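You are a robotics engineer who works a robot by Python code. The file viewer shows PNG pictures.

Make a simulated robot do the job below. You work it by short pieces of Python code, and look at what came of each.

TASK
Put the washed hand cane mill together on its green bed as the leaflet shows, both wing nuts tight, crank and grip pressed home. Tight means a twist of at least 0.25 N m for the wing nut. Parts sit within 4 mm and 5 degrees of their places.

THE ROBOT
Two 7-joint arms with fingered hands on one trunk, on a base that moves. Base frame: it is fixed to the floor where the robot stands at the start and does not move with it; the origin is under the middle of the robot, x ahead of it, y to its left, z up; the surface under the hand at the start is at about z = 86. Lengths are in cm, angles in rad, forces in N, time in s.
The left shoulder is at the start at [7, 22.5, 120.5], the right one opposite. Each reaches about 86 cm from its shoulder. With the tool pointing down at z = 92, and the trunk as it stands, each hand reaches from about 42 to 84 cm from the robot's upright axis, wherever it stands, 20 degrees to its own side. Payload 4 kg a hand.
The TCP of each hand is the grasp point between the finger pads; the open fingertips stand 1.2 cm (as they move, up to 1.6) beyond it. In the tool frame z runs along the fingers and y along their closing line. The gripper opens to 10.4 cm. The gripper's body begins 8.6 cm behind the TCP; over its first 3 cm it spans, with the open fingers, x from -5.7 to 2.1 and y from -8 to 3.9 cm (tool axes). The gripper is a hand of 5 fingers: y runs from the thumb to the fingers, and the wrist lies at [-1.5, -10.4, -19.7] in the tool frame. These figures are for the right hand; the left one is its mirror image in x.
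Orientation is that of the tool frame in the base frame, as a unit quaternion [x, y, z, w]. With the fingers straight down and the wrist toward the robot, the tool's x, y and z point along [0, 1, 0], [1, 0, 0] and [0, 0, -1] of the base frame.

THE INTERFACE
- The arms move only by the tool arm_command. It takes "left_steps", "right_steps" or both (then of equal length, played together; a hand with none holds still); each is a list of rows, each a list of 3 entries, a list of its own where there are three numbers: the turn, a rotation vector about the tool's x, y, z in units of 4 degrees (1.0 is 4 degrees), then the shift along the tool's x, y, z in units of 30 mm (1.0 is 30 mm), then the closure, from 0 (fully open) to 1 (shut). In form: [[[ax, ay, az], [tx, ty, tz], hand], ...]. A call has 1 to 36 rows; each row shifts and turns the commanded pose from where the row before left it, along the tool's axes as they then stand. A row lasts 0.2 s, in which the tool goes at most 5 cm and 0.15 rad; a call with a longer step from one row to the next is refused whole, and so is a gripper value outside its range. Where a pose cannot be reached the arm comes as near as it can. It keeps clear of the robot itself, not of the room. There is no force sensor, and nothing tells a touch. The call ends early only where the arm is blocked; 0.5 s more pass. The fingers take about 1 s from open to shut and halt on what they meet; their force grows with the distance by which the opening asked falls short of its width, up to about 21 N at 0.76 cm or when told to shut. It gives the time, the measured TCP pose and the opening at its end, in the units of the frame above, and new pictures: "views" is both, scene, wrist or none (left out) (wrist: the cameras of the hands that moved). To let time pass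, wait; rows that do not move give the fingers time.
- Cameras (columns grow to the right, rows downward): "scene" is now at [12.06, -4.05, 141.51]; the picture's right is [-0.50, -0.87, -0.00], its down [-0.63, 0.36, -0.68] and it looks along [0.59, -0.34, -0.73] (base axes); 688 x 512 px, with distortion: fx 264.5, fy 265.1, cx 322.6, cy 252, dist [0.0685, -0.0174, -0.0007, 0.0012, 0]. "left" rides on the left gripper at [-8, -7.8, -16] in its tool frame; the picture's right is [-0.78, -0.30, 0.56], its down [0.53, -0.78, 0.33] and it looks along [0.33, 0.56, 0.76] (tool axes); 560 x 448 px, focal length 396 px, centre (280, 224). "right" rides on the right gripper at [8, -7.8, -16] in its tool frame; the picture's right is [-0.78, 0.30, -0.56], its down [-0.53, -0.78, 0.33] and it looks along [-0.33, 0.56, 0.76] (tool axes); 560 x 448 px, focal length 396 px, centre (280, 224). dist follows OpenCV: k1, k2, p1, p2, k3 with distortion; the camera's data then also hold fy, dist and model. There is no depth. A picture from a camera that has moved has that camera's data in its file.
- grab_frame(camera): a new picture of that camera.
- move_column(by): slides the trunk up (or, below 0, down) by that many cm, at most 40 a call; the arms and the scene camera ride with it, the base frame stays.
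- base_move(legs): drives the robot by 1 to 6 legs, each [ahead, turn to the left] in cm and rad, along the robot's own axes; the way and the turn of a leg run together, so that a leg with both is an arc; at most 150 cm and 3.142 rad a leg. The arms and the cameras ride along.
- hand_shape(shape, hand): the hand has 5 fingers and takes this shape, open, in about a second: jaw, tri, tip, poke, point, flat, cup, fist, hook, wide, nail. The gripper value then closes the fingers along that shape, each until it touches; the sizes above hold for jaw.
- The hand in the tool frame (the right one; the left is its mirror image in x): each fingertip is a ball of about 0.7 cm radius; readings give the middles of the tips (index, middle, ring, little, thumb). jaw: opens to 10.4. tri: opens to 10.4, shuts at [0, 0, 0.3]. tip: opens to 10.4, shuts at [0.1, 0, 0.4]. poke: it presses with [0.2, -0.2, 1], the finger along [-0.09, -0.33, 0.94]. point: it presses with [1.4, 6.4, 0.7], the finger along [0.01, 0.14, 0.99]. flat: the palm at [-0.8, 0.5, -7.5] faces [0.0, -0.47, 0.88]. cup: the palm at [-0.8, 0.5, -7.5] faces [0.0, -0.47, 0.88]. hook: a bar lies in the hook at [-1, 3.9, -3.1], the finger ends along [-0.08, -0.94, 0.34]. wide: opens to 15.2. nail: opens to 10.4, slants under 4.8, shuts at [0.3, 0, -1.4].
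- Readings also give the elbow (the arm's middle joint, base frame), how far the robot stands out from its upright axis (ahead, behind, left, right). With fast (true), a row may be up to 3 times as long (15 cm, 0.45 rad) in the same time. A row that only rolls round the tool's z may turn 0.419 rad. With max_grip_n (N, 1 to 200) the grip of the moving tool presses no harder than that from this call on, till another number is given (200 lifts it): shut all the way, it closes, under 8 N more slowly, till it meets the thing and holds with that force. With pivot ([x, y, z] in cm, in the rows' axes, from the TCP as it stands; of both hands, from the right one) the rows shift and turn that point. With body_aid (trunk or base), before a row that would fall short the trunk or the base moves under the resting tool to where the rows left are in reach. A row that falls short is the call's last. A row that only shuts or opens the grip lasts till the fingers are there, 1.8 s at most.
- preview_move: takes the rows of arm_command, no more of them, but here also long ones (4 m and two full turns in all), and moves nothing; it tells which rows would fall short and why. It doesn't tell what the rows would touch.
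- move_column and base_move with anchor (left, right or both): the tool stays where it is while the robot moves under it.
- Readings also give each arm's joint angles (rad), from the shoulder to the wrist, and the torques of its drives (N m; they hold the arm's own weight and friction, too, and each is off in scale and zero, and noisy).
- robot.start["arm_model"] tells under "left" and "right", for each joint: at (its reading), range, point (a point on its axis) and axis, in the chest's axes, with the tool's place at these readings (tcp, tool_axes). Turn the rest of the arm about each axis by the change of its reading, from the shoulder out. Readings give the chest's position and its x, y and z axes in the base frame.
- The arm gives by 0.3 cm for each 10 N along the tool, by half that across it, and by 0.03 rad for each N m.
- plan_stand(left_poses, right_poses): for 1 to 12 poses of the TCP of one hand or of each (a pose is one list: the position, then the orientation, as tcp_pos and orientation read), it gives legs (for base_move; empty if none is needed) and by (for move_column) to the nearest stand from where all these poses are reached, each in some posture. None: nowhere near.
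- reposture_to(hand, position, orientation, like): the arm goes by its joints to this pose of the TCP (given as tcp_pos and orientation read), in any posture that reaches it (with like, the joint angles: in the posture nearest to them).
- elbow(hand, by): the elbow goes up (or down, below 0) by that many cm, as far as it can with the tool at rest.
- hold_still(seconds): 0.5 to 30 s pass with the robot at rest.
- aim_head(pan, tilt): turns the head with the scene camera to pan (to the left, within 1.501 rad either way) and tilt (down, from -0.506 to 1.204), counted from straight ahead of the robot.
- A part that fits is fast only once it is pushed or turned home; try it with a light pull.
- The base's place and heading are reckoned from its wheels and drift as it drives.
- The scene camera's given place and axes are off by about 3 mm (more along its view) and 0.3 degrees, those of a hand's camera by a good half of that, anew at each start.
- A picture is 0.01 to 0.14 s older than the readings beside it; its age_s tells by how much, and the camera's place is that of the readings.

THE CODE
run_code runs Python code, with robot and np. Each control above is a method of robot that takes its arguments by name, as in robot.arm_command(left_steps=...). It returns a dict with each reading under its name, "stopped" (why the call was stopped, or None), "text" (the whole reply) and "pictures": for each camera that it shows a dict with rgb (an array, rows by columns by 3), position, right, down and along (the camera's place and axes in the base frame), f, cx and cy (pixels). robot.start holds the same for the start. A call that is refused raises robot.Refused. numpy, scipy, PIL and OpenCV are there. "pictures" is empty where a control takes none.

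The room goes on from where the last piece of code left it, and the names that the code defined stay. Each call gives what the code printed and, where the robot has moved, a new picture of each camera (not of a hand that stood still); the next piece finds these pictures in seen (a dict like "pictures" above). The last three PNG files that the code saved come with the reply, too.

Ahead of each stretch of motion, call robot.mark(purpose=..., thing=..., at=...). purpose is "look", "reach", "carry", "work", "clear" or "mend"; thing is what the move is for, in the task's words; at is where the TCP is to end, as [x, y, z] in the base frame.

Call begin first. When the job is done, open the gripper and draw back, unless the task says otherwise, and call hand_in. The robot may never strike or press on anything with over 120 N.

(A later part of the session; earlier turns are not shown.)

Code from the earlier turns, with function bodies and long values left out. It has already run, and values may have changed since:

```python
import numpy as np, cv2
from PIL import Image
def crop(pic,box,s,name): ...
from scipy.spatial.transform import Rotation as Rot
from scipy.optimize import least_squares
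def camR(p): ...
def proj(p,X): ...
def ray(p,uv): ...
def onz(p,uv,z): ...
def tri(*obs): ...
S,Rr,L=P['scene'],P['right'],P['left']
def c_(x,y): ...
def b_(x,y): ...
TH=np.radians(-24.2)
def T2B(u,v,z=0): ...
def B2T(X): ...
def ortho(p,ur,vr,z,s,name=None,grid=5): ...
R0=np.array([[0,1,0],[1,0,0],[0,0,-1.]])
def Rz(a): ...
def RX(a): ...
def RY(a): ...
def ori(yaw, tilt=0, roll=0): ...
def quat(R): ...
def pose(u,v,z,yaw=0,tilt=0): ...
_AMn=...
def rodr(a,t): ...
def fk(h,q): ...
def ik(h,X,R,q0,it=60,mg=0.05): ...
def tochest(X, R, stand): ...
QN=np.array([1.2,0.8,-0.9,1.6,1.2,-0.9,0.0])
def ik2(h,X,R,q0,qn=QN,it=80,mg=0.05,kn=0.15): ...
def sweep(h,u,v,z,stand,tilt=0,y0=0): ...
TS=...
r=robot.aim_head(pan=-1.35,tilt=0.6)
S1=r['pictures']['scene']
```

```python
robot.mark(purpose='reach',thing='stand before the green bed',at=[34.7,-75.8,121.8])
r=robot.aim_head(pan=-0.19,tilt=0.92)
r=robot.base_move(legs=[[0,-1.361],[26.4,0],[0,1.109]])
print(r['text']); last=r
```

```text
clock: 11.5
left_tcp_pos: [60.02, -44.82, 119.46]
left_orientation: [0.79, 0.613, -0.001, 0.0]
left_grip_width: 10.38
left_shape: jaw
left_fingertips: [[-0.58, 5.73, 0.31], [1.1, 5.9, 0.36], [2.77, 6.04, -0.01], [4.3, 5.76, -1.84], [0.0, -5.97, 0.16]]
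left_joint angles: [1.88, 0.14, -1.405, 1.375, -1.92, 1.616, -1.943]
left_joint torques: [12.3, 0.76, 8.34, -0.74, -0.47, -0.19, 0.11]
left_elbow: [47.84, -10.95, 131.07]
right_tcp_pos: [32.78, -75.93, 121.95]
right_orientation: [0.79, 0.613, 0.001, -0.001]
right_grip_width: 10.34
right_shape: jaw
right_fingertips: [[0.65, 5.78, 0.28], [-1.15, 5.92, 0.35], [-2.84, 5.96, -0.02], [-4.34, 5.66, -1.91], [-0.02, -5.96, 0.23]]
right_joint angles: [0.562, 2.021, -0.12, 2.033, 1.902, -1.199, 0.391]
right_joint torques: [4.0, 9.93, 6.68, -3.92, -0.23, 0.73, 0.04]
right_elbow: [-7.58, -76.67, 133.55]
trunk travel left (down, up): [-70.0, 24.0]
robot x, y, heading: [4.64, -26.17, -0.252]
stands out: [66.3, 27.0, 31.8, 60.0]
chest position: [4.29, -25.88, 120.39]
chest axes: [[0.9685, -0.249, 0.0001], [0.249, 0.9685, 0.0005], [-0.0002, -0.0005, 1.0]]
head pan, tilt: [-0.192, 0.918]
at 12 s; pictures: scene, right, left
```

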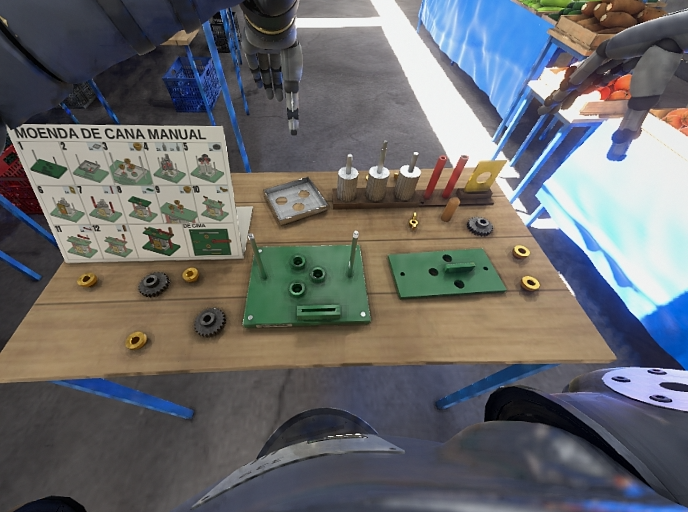

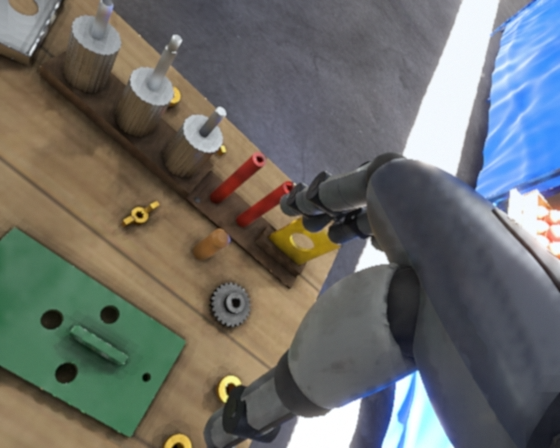

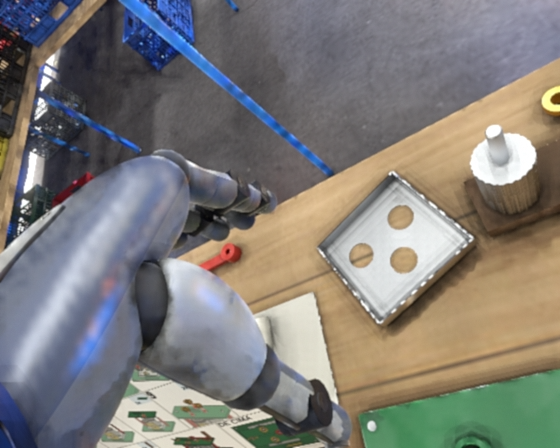

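```python
S2,R2,L2=seen['scene'],seen['right'],seen['left']
for p in (S2,R2,L2): print({k:(np.round(v,4).tolist() if isinstance(v,np.ndarray) else v) for k,v in p.items() if k!='rgb'})
print(B2T(onz(L2,(231,252),88.5)),B2T(onz(L2,(203,267),88.5)), B2T(last['chest position']))
def zoom(p,c,hw,s,name=None,marks=(),hh=None,tick=10):
    hh=hh or hw; rgb=p['rgb'] if isinstance(p,dict) else p
    x0=int(round(c[0]-hw)); y0=int(round(c[1]-hh))
    M=np.array([[s,0,-x0*s],[0,s,-y0*s]],float)
    im=cv2.warpAffine(rgb,M,(int(2*hw*s),int(2*hh*s)),flags=cv2.INTER_CUBIC)
    if tick:
        for x in range((x0//tick+1)*tick,int(x0+2*hw),tick):
            X=int((x-x0)*s); cv2.line(im,(X,0),(X,6),(0,255,255),1); 
            if s*tick>=35 or x%(2*tick)==0: cv2.putText(im,str(x),(X-12,18),0,0.38,(0,255,255),1)
        for y in range((y0//tick+1)*tick,int(y0+2*hh),tick):
            Y=int((y-y0)*s); cv2.line(im,(0,Y),(6,Y),(0,255,255),1); cv2.putText(im,str(y),(8,Y+4),0,0.38,(0,255,255),1)
    for m in marks:
        m=np.asarray(m,float)
        if m.ndim==1:
            X,Y=(m-[x0,y0])*s; cv2.drawMarker(im,(int(round(X)),int(round(Y))),(255,0,255),cv2.MARKER_CROSS,9,1)
        else:
            for X,Y in (m-[x0,y0])*s:
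                if abs(X)<1e4 and abs(Y)<1e4: cv2.circle(im,(int(round(X)),int(round(Y))),1,(255,0,255),-1)
    if name: Image.fromarray(im).save(name)
    return im
zoom(R2,(190,130),150,4.5,'a.png',hh=130)
zoom(R2,(135,330),135,4.5,'b.png',hh=120)
zoom(L2,(380,220),180,3.8,'c.png',hh=140)
```

```text
{'position': [15.96, -30.31, 140.72], 'right': [-0.4293, -0.9031, -0.0006], 'down': [-0.7174, 0.3414, -0.6073], 'along': [0.5487, -0.2603, -0.7945], 'f': 264.5, 'cx': 322.6, 'cy': 252.0, 'fy': 265.1, 'dist': [0.0685, -0.0174, -0.0007, 0.0012, 0.0], 'model': 'radial', 'age_s': 0.016}
{'position': [27.16, -66.25, 137.79], 'right': [0.0927, -0.8257, 0.5565], 'down': [-0.8859, -0.3235, -0.3324], 'along': [0.4544, -0.4622, -0.7614], 'f': 396.2, 'cx': 280.0, 'cy': 224.0, 'age_s': 0.036}
{'position': [50.31, -50.59, 135.47], 'right': [-0.4788, -0.6776, -0.5582], 'down': [-0.6201, 0.7111, -0.3314], 'along': [0.6215, 0.1875, -0.7607], 'f': 396.2, 'cx': 280.0, 'cy': 224.0, 'age_s': 0.028}
[96.13 10.89 88.5 ] [95.83 17.26 88.5 ] [ 14.52 -21.85 120.39]
at 12 s; pictures: a.png, b.png, c.png
```

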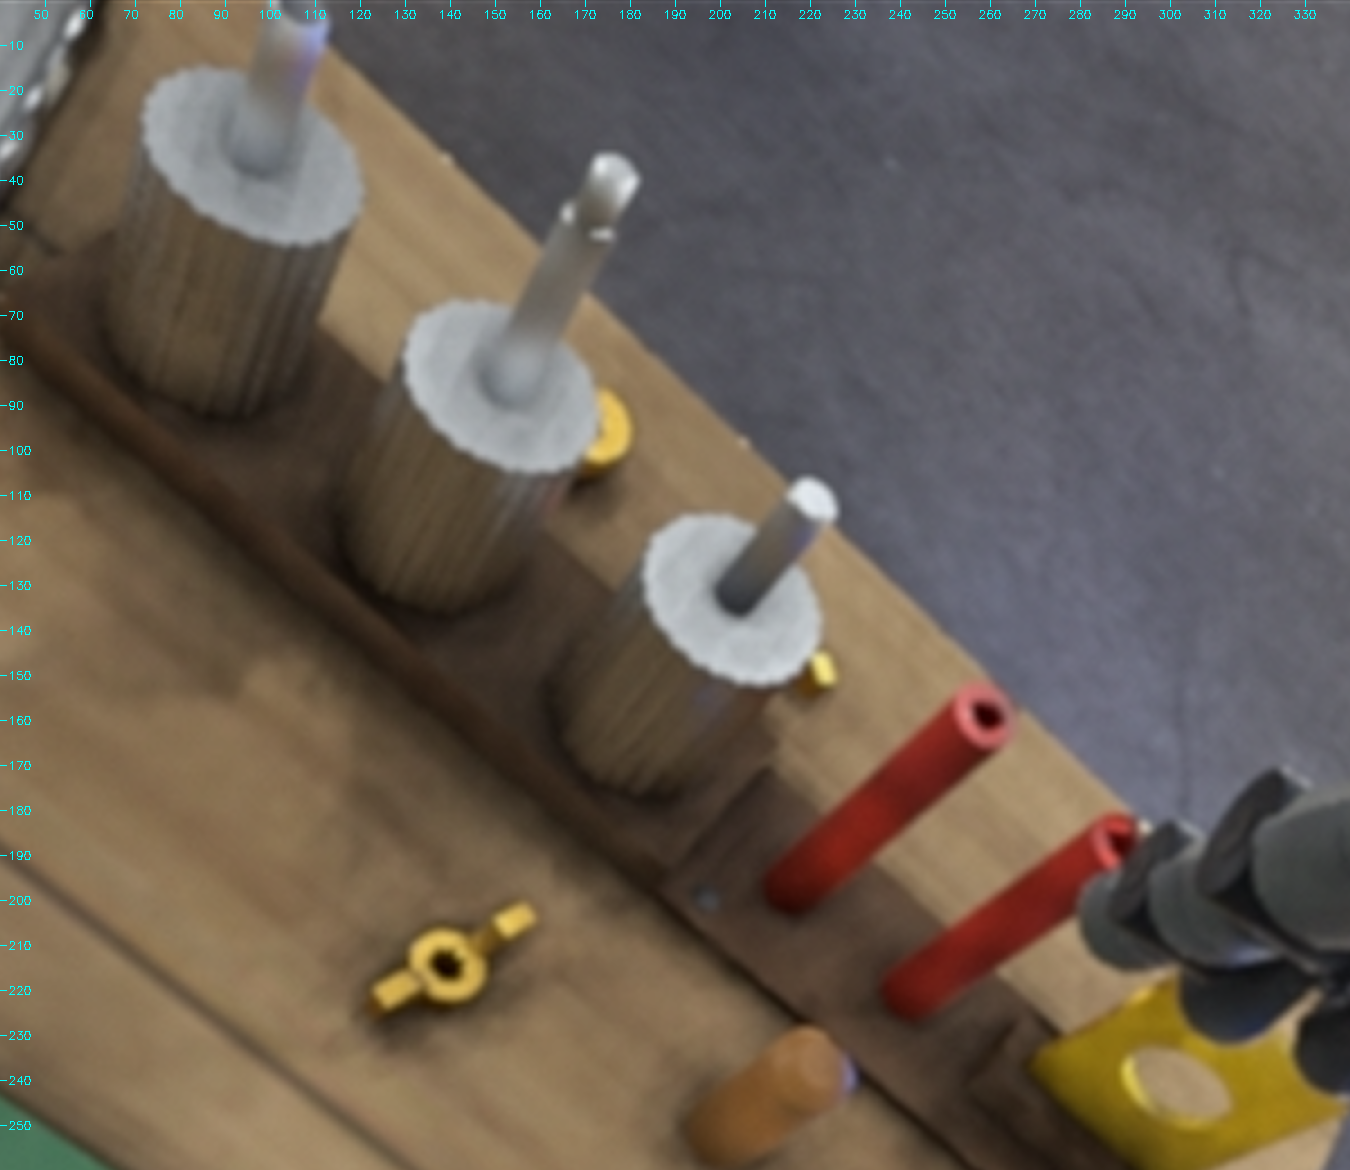

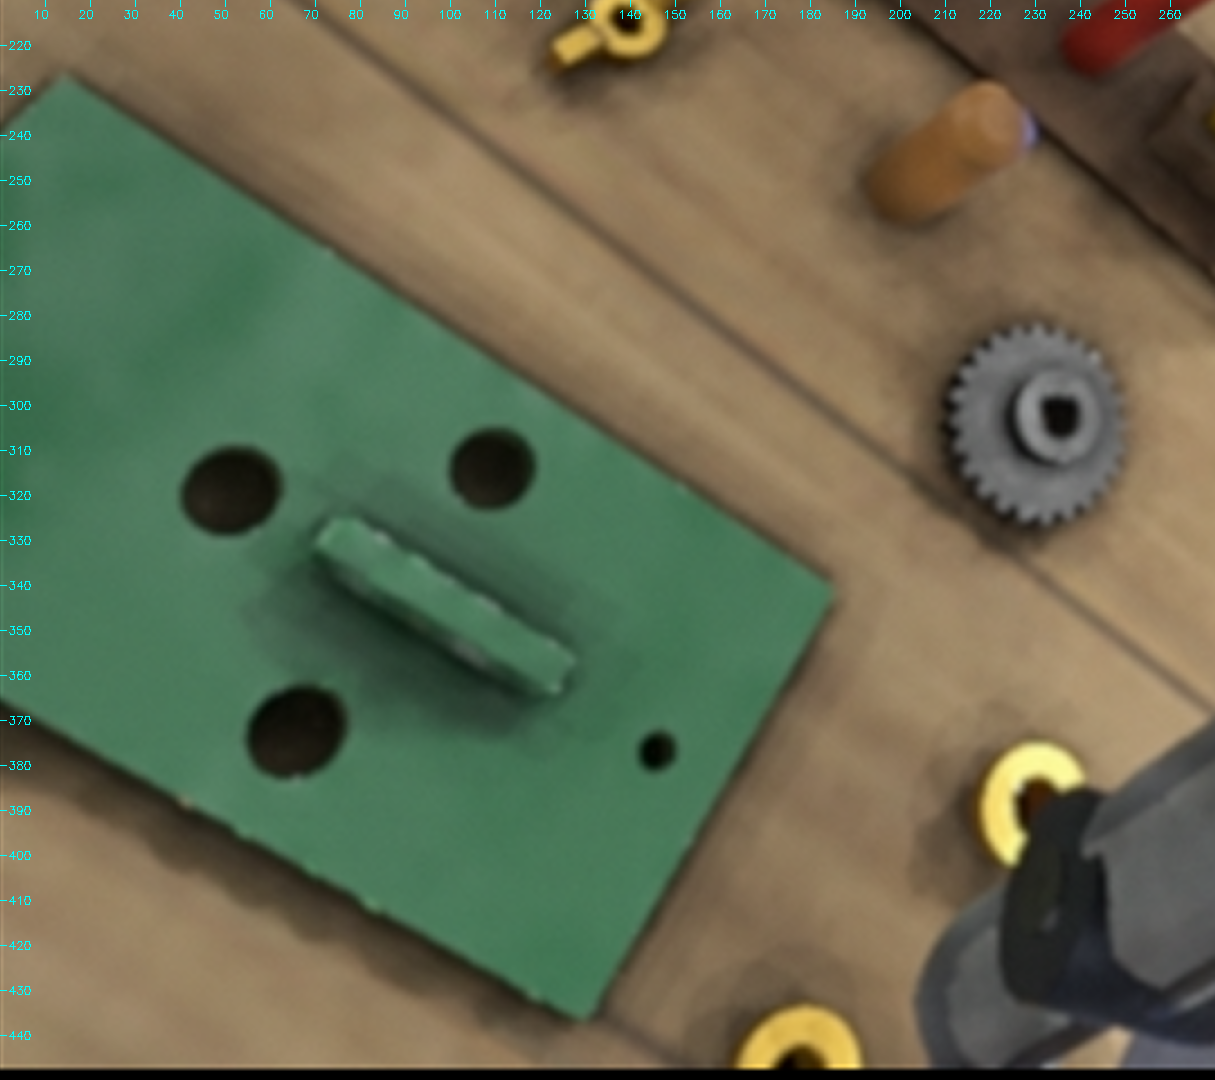

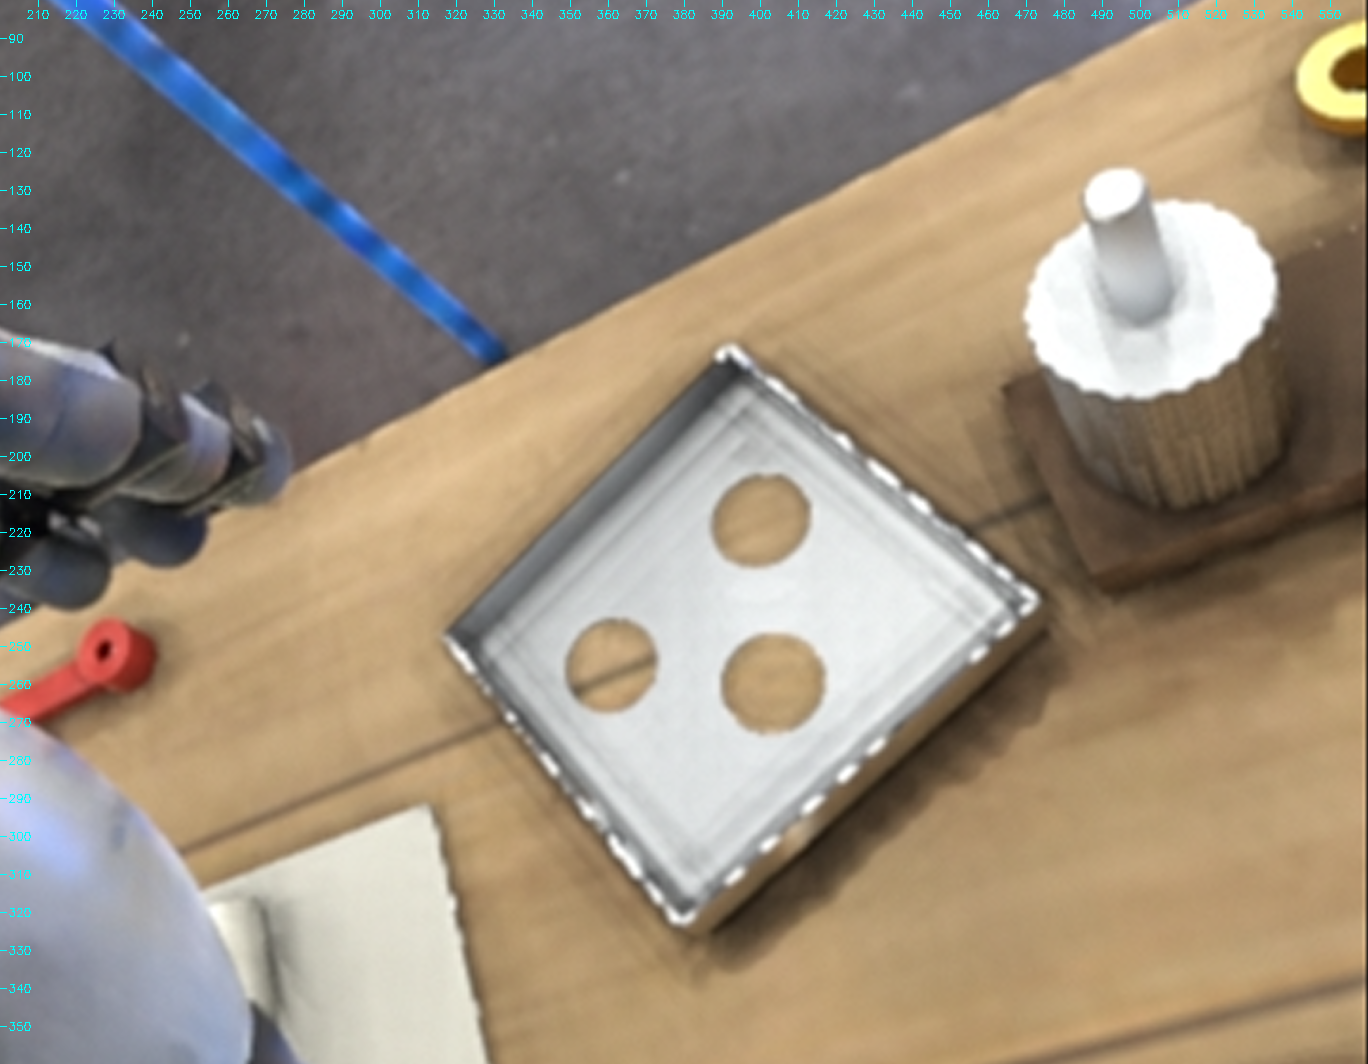

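```python
RTB=Rz(TH)  # table->base
def toT(p,cam):
    q=dict(p); q['cam']=cam
    q['pos0']=RTB.T@np.array(p['position'],float); q['R0']=camR(p)@RTB
    return setcam(q)
CORR={'scene':np.zeros(6),'right':np.zeros(6),'left':np.zeros(6)}
def setcam(q,corr=None):
    c=CORR[q['cam']] if corr is None else corr
    R=cv2.Rodrigues(np.asarray(c[3:6],float))[0]@q['R0']; q['position']=q['pos0']+q['R0'].T@c[:3]
    q['right'],q['down'],q['along']=R; return q
def camR(p):
    R=np.array([p['right'],p['down'],p['along']],float)
    if 'cam' in p: return R
    u,s,vt=np.linalg.svd(R); return u@vt
def oriT(yaw,tilt=0,roll=0): return Rz(np.radians(yaw))@RY(-np.radians(tilt))@RX(np.radians(roll))@R0
def meas(r,h): return RTB.T@np.array(r[h+'_tcp_pos']), RTB.T@Rot.from_quat(r[h+'_orientation']).as_matrix()
def ypr(R):
    a=Rot.from_matrix(R@R0.T).as_euler('ZYX',degrees=True); return np.array([a[0],-a[1],a[2]])
for h in('left','right'): X,R=meas(last,h); print(h,X,ypr(R))
r=robot.preview_move(right_steps=[[[0,0,10],[3,0,0],0]]); print(r['text']); print(r.keys())
zoom(R2,(231,304),28,18,'a.png',tick=5)
zoom(R2,(170,55),28,18,'b.png',tick=5)
zoom(S2,(310,280),80,8,'c.png',hh=60)
```

```text
left [ 73.12 -16.28 119.46] [ 9.82 -0.07 -0.09]
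right [ 61.02 -55.82 121.95] [ 9.82 -0.02  0.16]
every row is in reach
right fingertips at the last pose, as now bent (base frame): [[38.9, -71.5, 121.6], [37.6, -72.6, 121.5], [36.2, -73.6, 121.9], [34.9, -74.3, 123.8], [31.6, -62.4, 121.7]]
dict_keys(['stopped', 'text', 'every row is in reach', 'right fingertips at the last pose, as now bent (base frame)', 'pictures'])
at 12 s; pictures: scene, a.png, b.png, c.png
```

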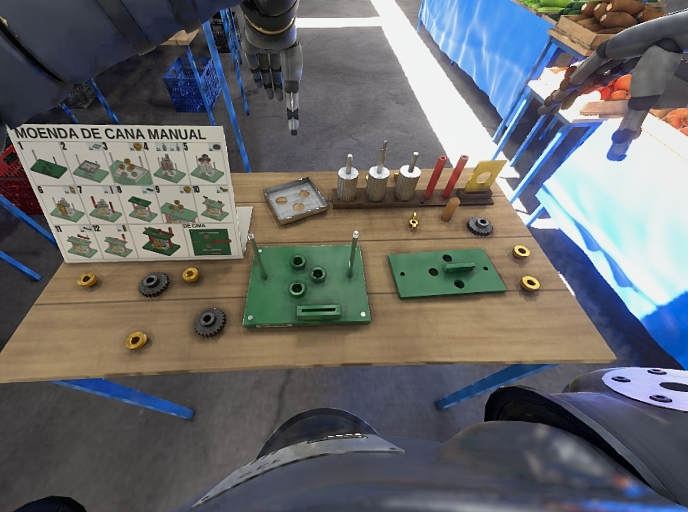

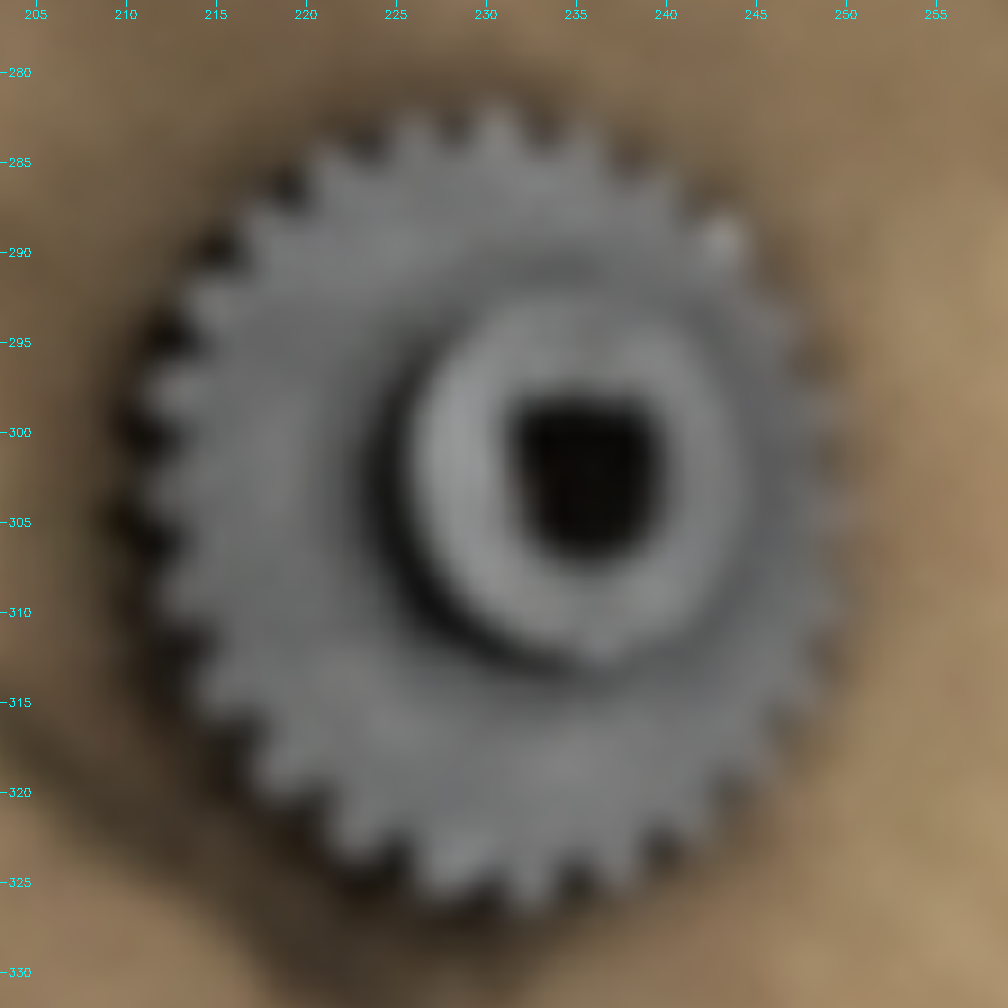

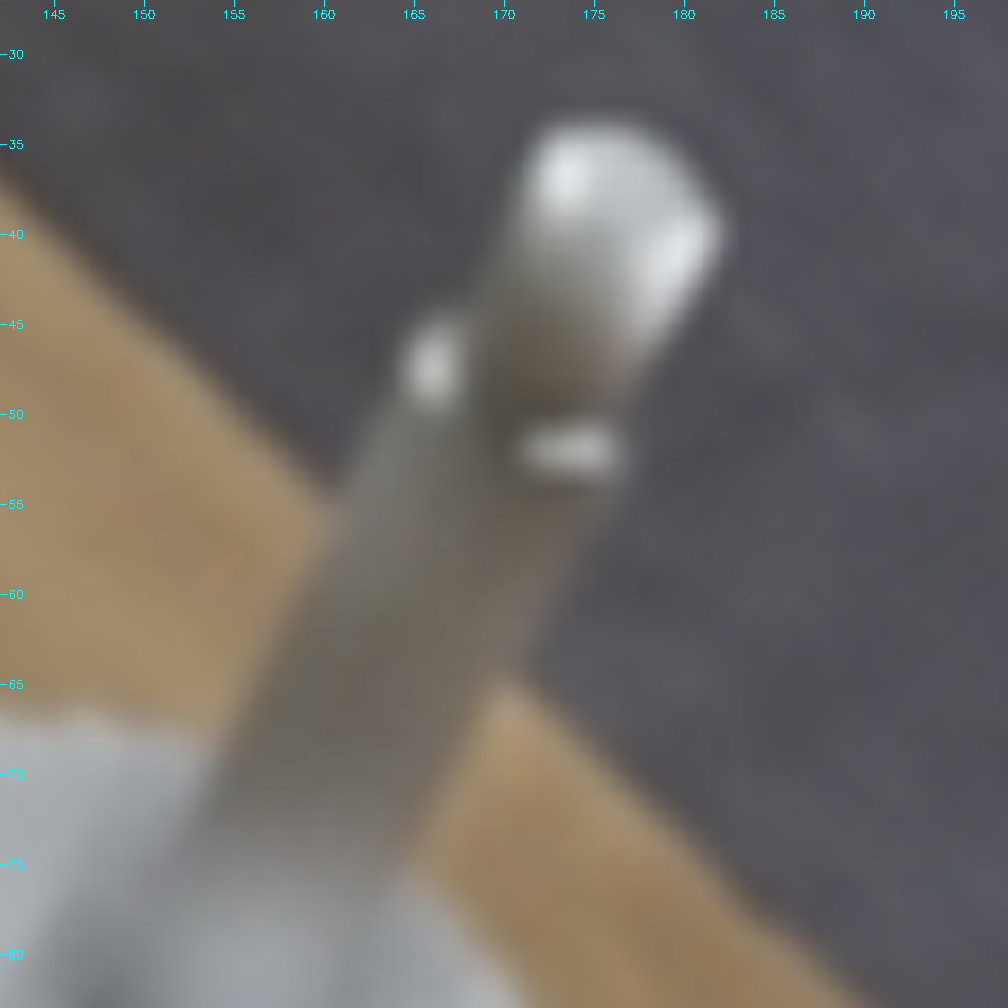

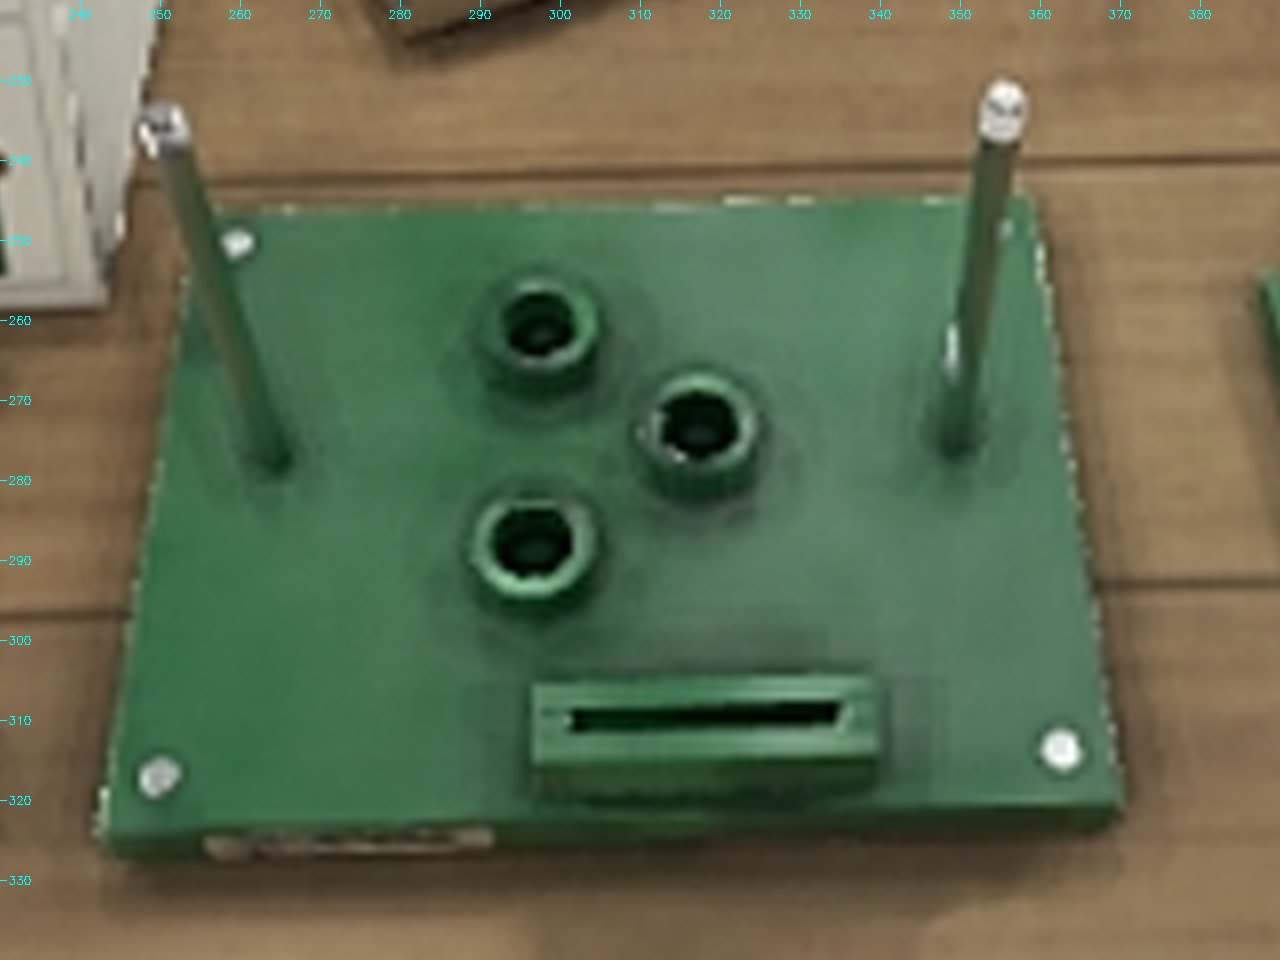

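```python
from scipy.ndimage import map_coordinates, gaussian_filter1d
IM={}
for n,p,c in [('S0',S,'scene'),('R0',Rr,'right'),('L0',L,'left'),('S1',S1,'scene'),('S2',S2,'scene'),('R2',R2,'right'),('L2',L2,'left')]:
    IM[n]=toT(p,c); IM[n]['stand']=0 if n[1] in '01' else 1
def samp(p,uv):
    f=p.setdefault('_f',p['rgb'].astype(np.float32))
    return np.stack([map_coordinates(f[...,k],[uv[...,1],uv[...,0]],order=1,mode='nearest') for k in range(3)],-1)
def circ(C,r,n=48,Rp=None,a=None):
    a=np.linspace(0,2*np.pi,n,endpoint=False) if a is None else a
    d=np.stack([np.cos(a),np.sin(a),0*a],-1)
    if Rp is not None: d=d@Rp.T
    return np.asarray(C,float)+r*d
def fitcirc(p,C,r,pol=0,band=0.3,arc=None,w=None,fixr=False,Rp=None,n=72,its=4):
    """circle on plane through C. pol +1: brighter outside, -1: brighter inside, 0: any colour edge. w: channel weights"""
    C=np.array(C,float); Rp_=np.eye(3) if Rp is None else Rp
    a=np.linspace(0,2*np.pi,n,endpoint=False) if arc is None else np.concatenate([np.radians(np.arange(x,y,360/n)) for x,y in arc])
    d2=np.stack([np.cos(a),np.sin(a)],-1); d=np.c_[d2,0*a]@Rp_.T
    for it in range(its):
        b=band if it<2 else band*0.7
        t=np.linspace(-b*1.5,b*1.5,61)
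        uv=proj(p,C+(r+t)[None,:,None]*d[:,None,:]); I=samp(p,uv)
        pxl=np.linalg.norm(uv[:,-1]-uv[:,0],axis=1).mean()/60
        g=gaussian_filter1d(I,max(0.5/pxl,0.5),axis=1,order=1,mode='nearest')
        if pol==0: s=np.linalg.norm(g,axis=-1)
        else: s=pol*(g@np.array(w if w is not None else [.33,.34,.33]))
        s2=s*(np.abs(t)<=b); k=s2.argmax(1); amp=s2.max(1)
        ok=(amp>0.25*np.median(amp))&(np.abs(t[k])<b*0.95)&(uv[:,30,0]>1)&(uv[:,30,1]>1)&(uv[:,30,0]<p['rgb'].shape[1]-2)&(uv[:,30,1]<p['rgb'].shape[0]-2)
        i=np.arange(len(a)); y0,y1,y2=s[i,k-1],s[i,k],s[i,np.minimum(k+1,60)]
        tt=t[k]+(t[1]-t[0])*np.clip(0.5*(y0-y2)/np.minimum(y0-2*y1+y2,-1e-9),-1,1)
        E=((r+tt)[:,None]*d2)[ok]
        if len(E)<6: return None
        sc=max(0.3*(t[1]-t[0])/pxl,0.01)
        f=lambda x: np.linalg.norm(E-x[:2],axis=1)-(r if fixr else x[2])
        o=least_squares(f,[0,0] if fixr else [0,0,r],loss='cauchy',f_scale=sc)
        E3=C+np.c_[E,np.zeros(len(E))]@Rp_.T
        C=C+Rp_@np.r_[o.x[:2],0]
        if not fixr: r=o.x[2]
    return dict(C=C,r=r,mad=np.median(np.abs(o.fun)),n=int(ok.sum()),uv=proj(p,C),E=proj(p,E3))
OBS={}  # (point,img)->(uv,sigma)
SHOW=[]
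def ob(pt,img,uv,z,r,pol=0,band=None,sig=0.3,**k):
    p=IM[img]; C=onz(p,uv,z); f=fitcirc(p,C,r,pol,band or max(0.25,r*0.3),**k)
    if f is None: print(pt,img,'failed'); return
    OBS[(pt,img)]=(f['uv'],sig); SHOW.append((pt,img,f)); print('%-8s %-4s'%(pt,img),f['C'],'r %.3f mad %.3f n %d'%(f['r'],f['mad'],f['n']),f['uv']); return f
def click(pt,img,uv,sig=0.7): OBS[(pt,img)]=(np.array(uv,float),sig)
def sheet(name,cell=170,cols=8):
    T=[]
    for pt,img,f in SHOW:
        hw=max(np.abs(f['E']-f['uv']).max()*1.7,6); im=zoom(IM[img],f['uv'],hw,cell/2/hw*1.02,marks=[f['uv'],f['E'][::2]],tick=0)[:cell,:cell].copy()
        cv2.putText(im,pt+' '+img,(2,12),0,0.4,(0,255,255),1); T.append(im)
    cols=min(cols,len(T))
    while len(T)%cols: T.append(np.zeros_like(T[0]))
    Image.fromarray(np.vstack([np.hstack(T[i:i+cols]) for i in range(0,len(T),cols)])).save(name); SHOW.clear()
for pt,a,b,c in [('sBL',c_(119,479),b_(415,271),(259.7,250.3)),('sBR',c_(477,451),b_(761,718),None),('sFR',c_(579,662),b_(427,1058),(362.7,313.5)),('sFL',c_(156,696),None,(250,317))]:
    for im,uv in(('S0',a),('R0',b),('S2',c)):
        if uv is not None: ob(pt,im,uv,89,0.5,-1,w=[1,0,0])
ob('sBL','L2',(371.5,426.5),89,0.5,-1,w=[1,0,0])
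for pt,a,b,c in [('bB',c_(283,496),b_(486,508),(297.5,260.5)),('bR',c_(371,535),b_(488,659),(317.5,273.5)),('bF',c_(308,586),b_(325,621),(296.7,287.5))]:
    for im,uv in(('S0',a),('R0',b),('S2',c)): ob(pt,im,uv,90.8,1.05,1)
for pt,a,b,c,d in [('t1',c_(138,311),b_(768,179),(361,255),(282,200.5)),('t2',c_(217,284),b_(876,258),(400.5,217),(305,194)),('t3',c_(210,328),b_(793,281),(403.5,260),(298,207))]:
    for im,uv in(('S0',a),('R0',b),('L2',c),('S2',d)): ob(pt,im,uv,87.4,1.7,1,w=[-.5,0,1])
for pt,a,b,c in [('p1',c_(795,512),(51.5,319),(433.5,271.5)),('p2',c_(831,465),(109.5,314),(447,257.5)),('p3',c_(902,546),(66,372.5),(459,284))]:
    for im,uv in(('S0',a),('R2',b),('S2',c)): ob(pt,im,uv,88,1.1,1)
for im,uv in(('S0',c_(983,490)),('R2',(146,377)),('S2',(485.5,268.5))): ob('pr',im,uv,88,0.5,1)
for im,uv in(('S0',c_(681,527)),('S2',(402.5,273))): ob('pl',im,uv,88,0.5,1)
sheet('a.png')
```

```text
sBL      S0   [68.01 -5.13 89.  ] r 0.513 mad 0.027 n 72 [326.02 235.76]
sBL      R0   [67.28 -5.45 89.  ] r 0.519 mad 0.010 n 72 [129.45 184.42]
sBL      S2   [67.35 -6.43 89.  ] r 0.409 mad 0.017 n 72 [259.75 250.38]
sBR      S0   [ 68.29 -28.61  89.  ] r 0.458 mad 0.027 n 72 [405.62 229.61]
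sBR      R0   [ 67.57 -28.93  89.  ] r 0.513 mad 0.007 n 72 [237.52 324.22]
sFR      S0   [ 50.8  -28.75  89.  ] r 0.494 mad 0.026 n 72 [428.32 276.81]
sFR      R0   [ 50.23 -29.16  89.  ] r 0.513 mad 0.008 n 72 [132.96 430.74]
sFR      S2   [ 50.23 -29.89  89.  ] r 0.480 mad 0.015 n 72 [362.6  313.62]
sFL      S0   [50.61 -5.32 89.  ] r 0.493 mad 0.019 n 72 [334.35 284.61]
sFL      S2   [50.01 -6.56 89.  ] r 0.486 mad 0.025 n 72 [249.77 317.04]
sBL      L2   [67.39 -6.24 89.  ] r 0.515 mad 0.007 n 72 [371.24 425.59]
bB       S0   [ 63.47 -14.56  90.8 ] r 1.181 mad 0.097 n 72 [362.07 239.98]
bB       R0   [ 62.95 -15.15  90.8 ] r 1.078 mad 0.025 n 72 [152.65 258.05]
bB       S2   [ 62.81 -15.98  90.8 ] r 1.111 mad 0.037 n 72 [297.32 260.4 ]
bR       S0   [ 59.76 -19.19  90.8 ] r 1.108 mad 0.027 n 72 [382.12 248.51]
bR       R0   [ 59.43 -19.74  90.8 ] r 1.056 mad 0.022 n 72 [152.7  305.59]
bR       S2   [ 59.28 -20.6   90.8 ] r 1.103 mad 0.046 n 72 [317.4  272.91]
bF       S0   [ 56.12 -14.64  90.8 ] r 1.122 mad 0.037 n 72 [368.1  260.04]
bF       R0   [ 55.78 -15.17  90.8 ] r 1.076 mad 0.022 n 72 [101.18 293.39]
bF       S2   [ 55.62 -16.05  90.8 ] r 1.105 mad 0.024 n 72 [296.44 287.67]
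t1       S0   [87.99 -8.74 87.4 ] r 1.705 mad 0.035 n 72 [330.28 198.66]
t1       R0   [87.2  -9.11 87.4 ] r 1.706 mad 0.019 n 72 [239.72 155.6 ]
t1       L2   [87.5  -9.98 87.4 ] r 1.737 mad 0.011 n 72 [360.54 254.9 ]
t1       S2   [ 87.26 -10.    87.4 ] r 1.774 mad 0.038 n 72 [280.98 200.31]
t2       S0   [ 90.87 -15.24  87.4 ] r 1.781 mad 0.069 n 72 [347.65 192.72]
t2       R0   [ 90.12 -15.66  87.4 ] r 1.701 mad 0.017 n 72 [273.28 180.24]
t2       L2   [ 90.43 -16.56  87.4 ] r 1.728 mad 0.010 n 72 [399.94 216.83]
t2       S2   [ 90.19 -16.6   87.4 ] r 1.739 mad 0.067 n 72 [303.48 193.46]
t3       S0   [ 85.26 -13.89  87.4 ] r 1.732 mad 0.039 n 72 [346.35 202.53]
t3       R0   [ 84.5  -14.26  87.4 ] r 1.706 mad 0.015 n 72 [247.61 187.61]
t3       L2   [ 84.76 -15.14  87.4 ] r 1.730 mad 0.013 n 72 [403.08 259.59]
t3       S2   [ 84.59 -15.13  87.4 ] r 1.744 mad 0.028 n 72 [298.   206.33]
p1       S0   [ 61.71 -46.67  88.  ] r 1.057 mad 0.029 n 72 [476.21 243.49]
p1       R2   [ 60.42 -48.47  88.  ] r 1.052 mad 0.009 n 72 [ 51.52 318.95]
p1       S2   [ 60.95 -47.71  88.  ] r 1.081 mad 0.026 n 72 [433.05 271.51]
p2       S0   [ 65.62 -51.04  88.  ] r 1.078 mad 0.023 n 72 [484.46 232.9 ]
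p2       R2   [ 64.34 -52.86  88.  ] r 1.048 mad 0.008 n 72 [109.45 314.05]
p2       S2   [ 64.84 -52.08  88.  ] r 1.088 mad 0.023 n 72 [446.86 257.78]
p3       S0   [ 58.34 -51.45  88.  ] r 1.073 mad 0.029 n 72 [500.04 250.97]
p3       R2   [ 57.06 -53.31  88.  ] r 1.039 mad 0.010 n 72 [ 65.96 372.52]
p3       S2   [ 57.63 -52.5   88.  ] r 1.076 mad 0.017 n 72 [458.76 283.57]
pr       S0   [ 62.48 -58.82  88.  ] r 0.480 mad 0.024 n 72 [517.84 238.47]
pr       R2   [ 61.19 -60.73  88.  ] r 0.457 mad 0.006 n 72 [146.07 376.85]
pr       S2   [ 61.7 -59.9  88. ] r 0.486 mad 0.018 n 72 [485.24 268.04]
pl       S0   [ 61.24 -39.33  88.  ] r 0.466 mad 0.017 n 72 [450.87 246.57]
pl       S2   [ 60.51 -40.44  88.  ] r 0.516 mad 0.019 n 72 [402.12 273.58]
at 12 s; pictures: a.png
```

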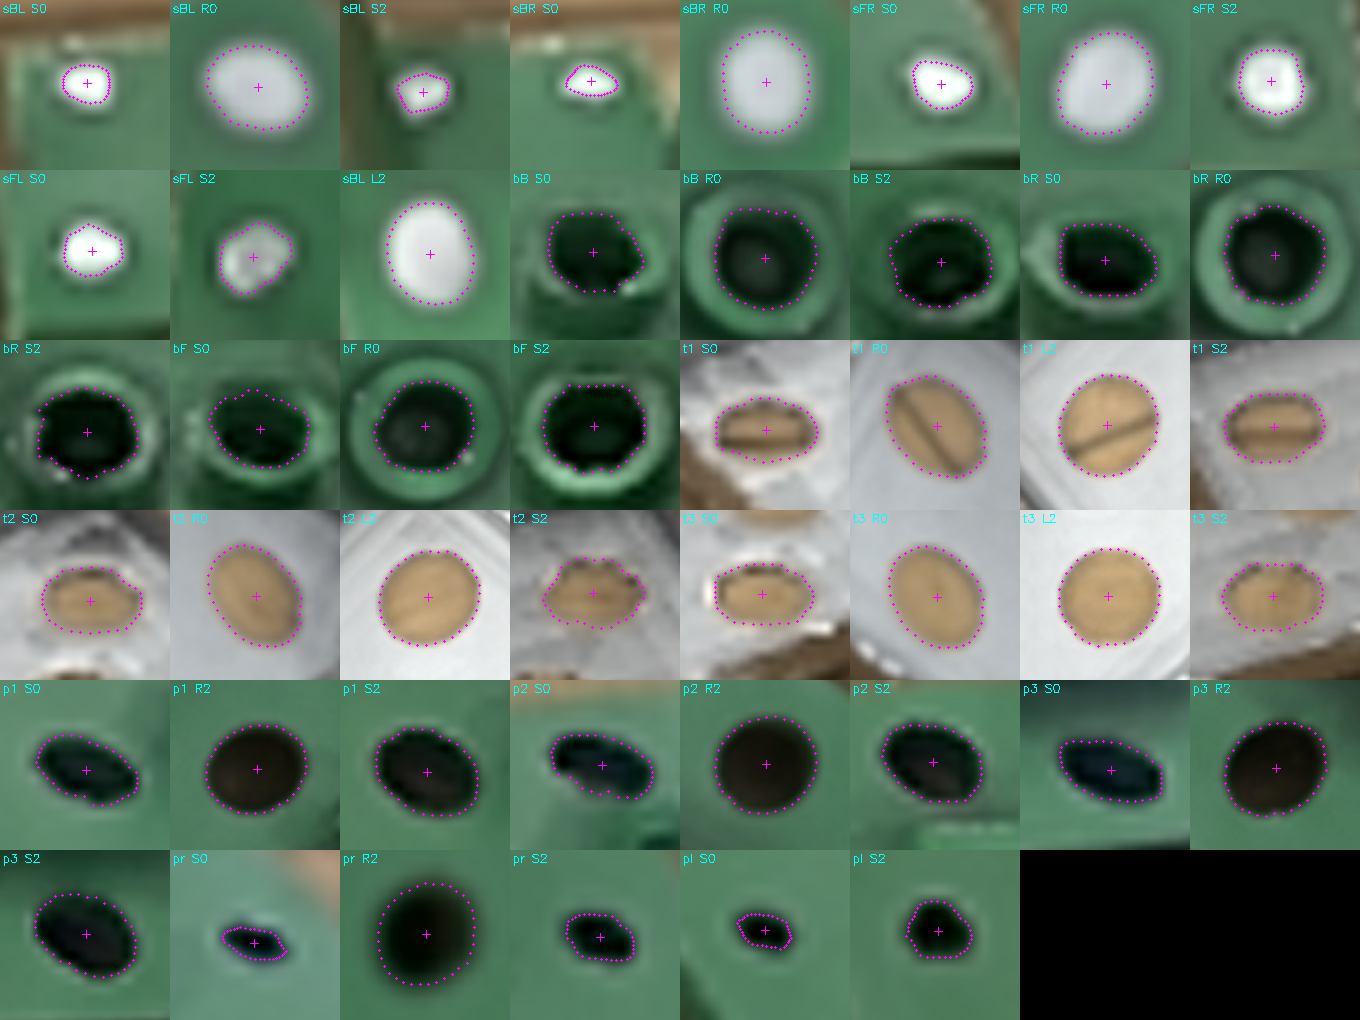

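```python
YW=[1,0.5,-1]
for pt,l in {'A':[('S0',(186.3,264.7)),('L0',(338,306)),('S2',(86,279))],'B':[('S0',(273,256)),('L0',(538,287)),('S2',(190,273)),('R0',(5,103))],'C':[('S0',(244,306.5)),('S2',(135.5,340))],
   'D':[('S0',(543.5,224)),('S2',(521.5,250))],'E':[('S0',(558.5,245.5)),('S2',(531,282.5))]}.items():
    for im,uv in l: ob(pt,im,uv,89,0.7,1,band=0.3,sig=0.4)
for pt,l in {'gA':[('S0',(241.5,262.5)),('L0',(454.5,306.5)),('S2',(151.5,282))],'gB':[('S0',(298.7,287.5)),('S2',(208,319))],'gC':[('S0',(506,204)),('S2',(482,223)),('R2',(235.4,302))]}.items():
    for im,uv in l: ob(pt,im,uv,89.5,0.6,1,band=0.25,sig=0.4)
for pt,l in {'r1':[('S0',(390.5,170)),('R2',(96,34.5)),('L2',(503,158)),('S2',(348.5,172.5))],'r2':[('S0',(416.5,168)),('R2',(151,86)),('S2',(379.5,171.5))],'r3':[('R2',(202.5,133)),('S2',(410.5,171))]}.items():
    for im,uv in l: ob(pt,im,uv,96.5,2.6,-1,band=0.5,sig=0.4,w=[0,0,1])
for im,uv in[('S0',(448.6,208.5)),('R2',(139.5,214)),('S2',(414,222))]: ob('n1',im,uv,88.5,0.4,1,band=0.25,sig=0.5)
sheet('a.png')
zoom(S2,(420,185),95,7.5,'b.png',hh=55)
zoom(S2,(295,200),45,12,'c.png',hh=35)
```

```text
A        S0   [60.69 31.89 89.  ] r 0.666 mad 0.029 n 72 [185.83 264.65]
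A        L0   [60.85 32.65 89.  ] r 0.761 mad 0.020 n 72 [336.38 307.12]
A        S2   [60.26 30.52 89.  ] r 0.705 mad 0.046 n 70 [ 85.79 278.55]
B        S0   [61.61 10.12 89.  ] r 0.797 mad 0.076 n 68 [272.01 255.9 ]
B        L0   [61.65 10.5  89.  ] r 0.698 mad 0.011 n 51 [536.66 286.34]
B        S2   [61.    8.76 89.  ] r 0.818 mad 0.026 n 60 [189.04 273.48]
B        R0   [60.9   9.52 89.  ] r 0.684 mad 0.010 n 50 [  6.03 103.88]
C        S0   [46.68 15.98 89.  ] r 0.774 mad 0.032 n 72 [243.52 306.26]
C        S2   [46.14 14.53 89.  ] r 0.706 mad 0.022 n 72 [134.81 339.86]
D        S0   [ 66.75 -68.47  89.  ] r 0.814 mad 0.033 n 72 [544.   223.39]
D        S2   [ 65.93 -69.46  89.  ] r 0.822 mad 0.025 n 72 [521.59 250.38]
E        S0   [ 58.   -66.15  89.  ] r 0.737 mad 0.037 n 72 [557.62 245.37]
E        S2   [ 57.17 -67.19  89.  ] r 0.722 mad 0.023 n 72 [530.41 282.24]
gA       S0   [59.63 17.88 89.5 ] r 0.679 mad 0.025 n 72 [241.09 262.41]
gA       L0   [59.86 18.5  89.5 ] r 0.708 mad 0.017 n 72 [452.7  307.98]
gA       S2   [59.23 16.46 89.5 ] r 0.742 mad 0.029 n 72 [149.68 279.81]
gB       S0   [50.22  3.28 89.5 ] r 0.702 mad 0.044 n 72 [298.97 287.52]
gB       S2   [49.83  1.91 89.5 ] r 0.751 mad 0.023 n 72 [206.69 318.14]
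gC       S0   [ 76.01 -62.49  89.5 ] r 0.646 mad 0.030 n 72 [505.92 204.23]
gC       S2   [ 75.24 -63.74  89.5 ] r 0.726 mad 0.021 n 72 [482.59 221.28]
gC       R2   [ 74.88 -64.79  89.5 ] r 0.655 mad 0.019 n 72 [235.56 302.48]
r1       S0   [ 88.73 -28.19  96.5 ] r 2.812 mad 0.043 n 66 [390.42 169.98]
r1       R2   [ 87.07 -29.59  96.5 ] r 2.751 mad 0.022 n 65 [96.86 34.42]
r1       L2   [ 87.47 -29.14  96.5 ] r 2.768 mad 0.022 n 65 [501.16 158.03]
r1       S2   [ 87.67 -29.19  96.5 ] r 2.738 mad 0.042 n 66 [347.81 172.38]
r2       S0   [ 88.85 -36.65  96.5 ] r 2.842 mad 0.074 n 69 [416.07 168.14]
r2       R2   [ 87.15 -38.03  96.5 ] r 2.773 mad 0.029 n 66 [152.27  85.65]
r2       S2   [ 87.73 -37.57  96.5 ] r 2.752 mad 0.032 n 67 [378.82 171.61]
r3       R2   [ 87.19 -46.44  96.5 ] r 2.783 mad 0.022 n 65 [203.13 132.92]
r3       S2   [ 87.83 -45.93  96.5 ] r 2.753 mad 0.034 n 66 [409.91 170.62]
n1       S0   [ 77.31 -45.33  88.5 ] r 0.385 mad 0.025 n 67 [448.44 208.17]
n1       R2   [ 76.28 -47.49  88.5 ] r 0.451 mad 0.018 n 72 [139.12 214.41]
n1       S2   [ 76.63 -46.56  88.5 ] r 0.481 mad 0.029 n 72 [413.27 221.61]
at 12 s; pictures: a.png, b.png, c.png
```

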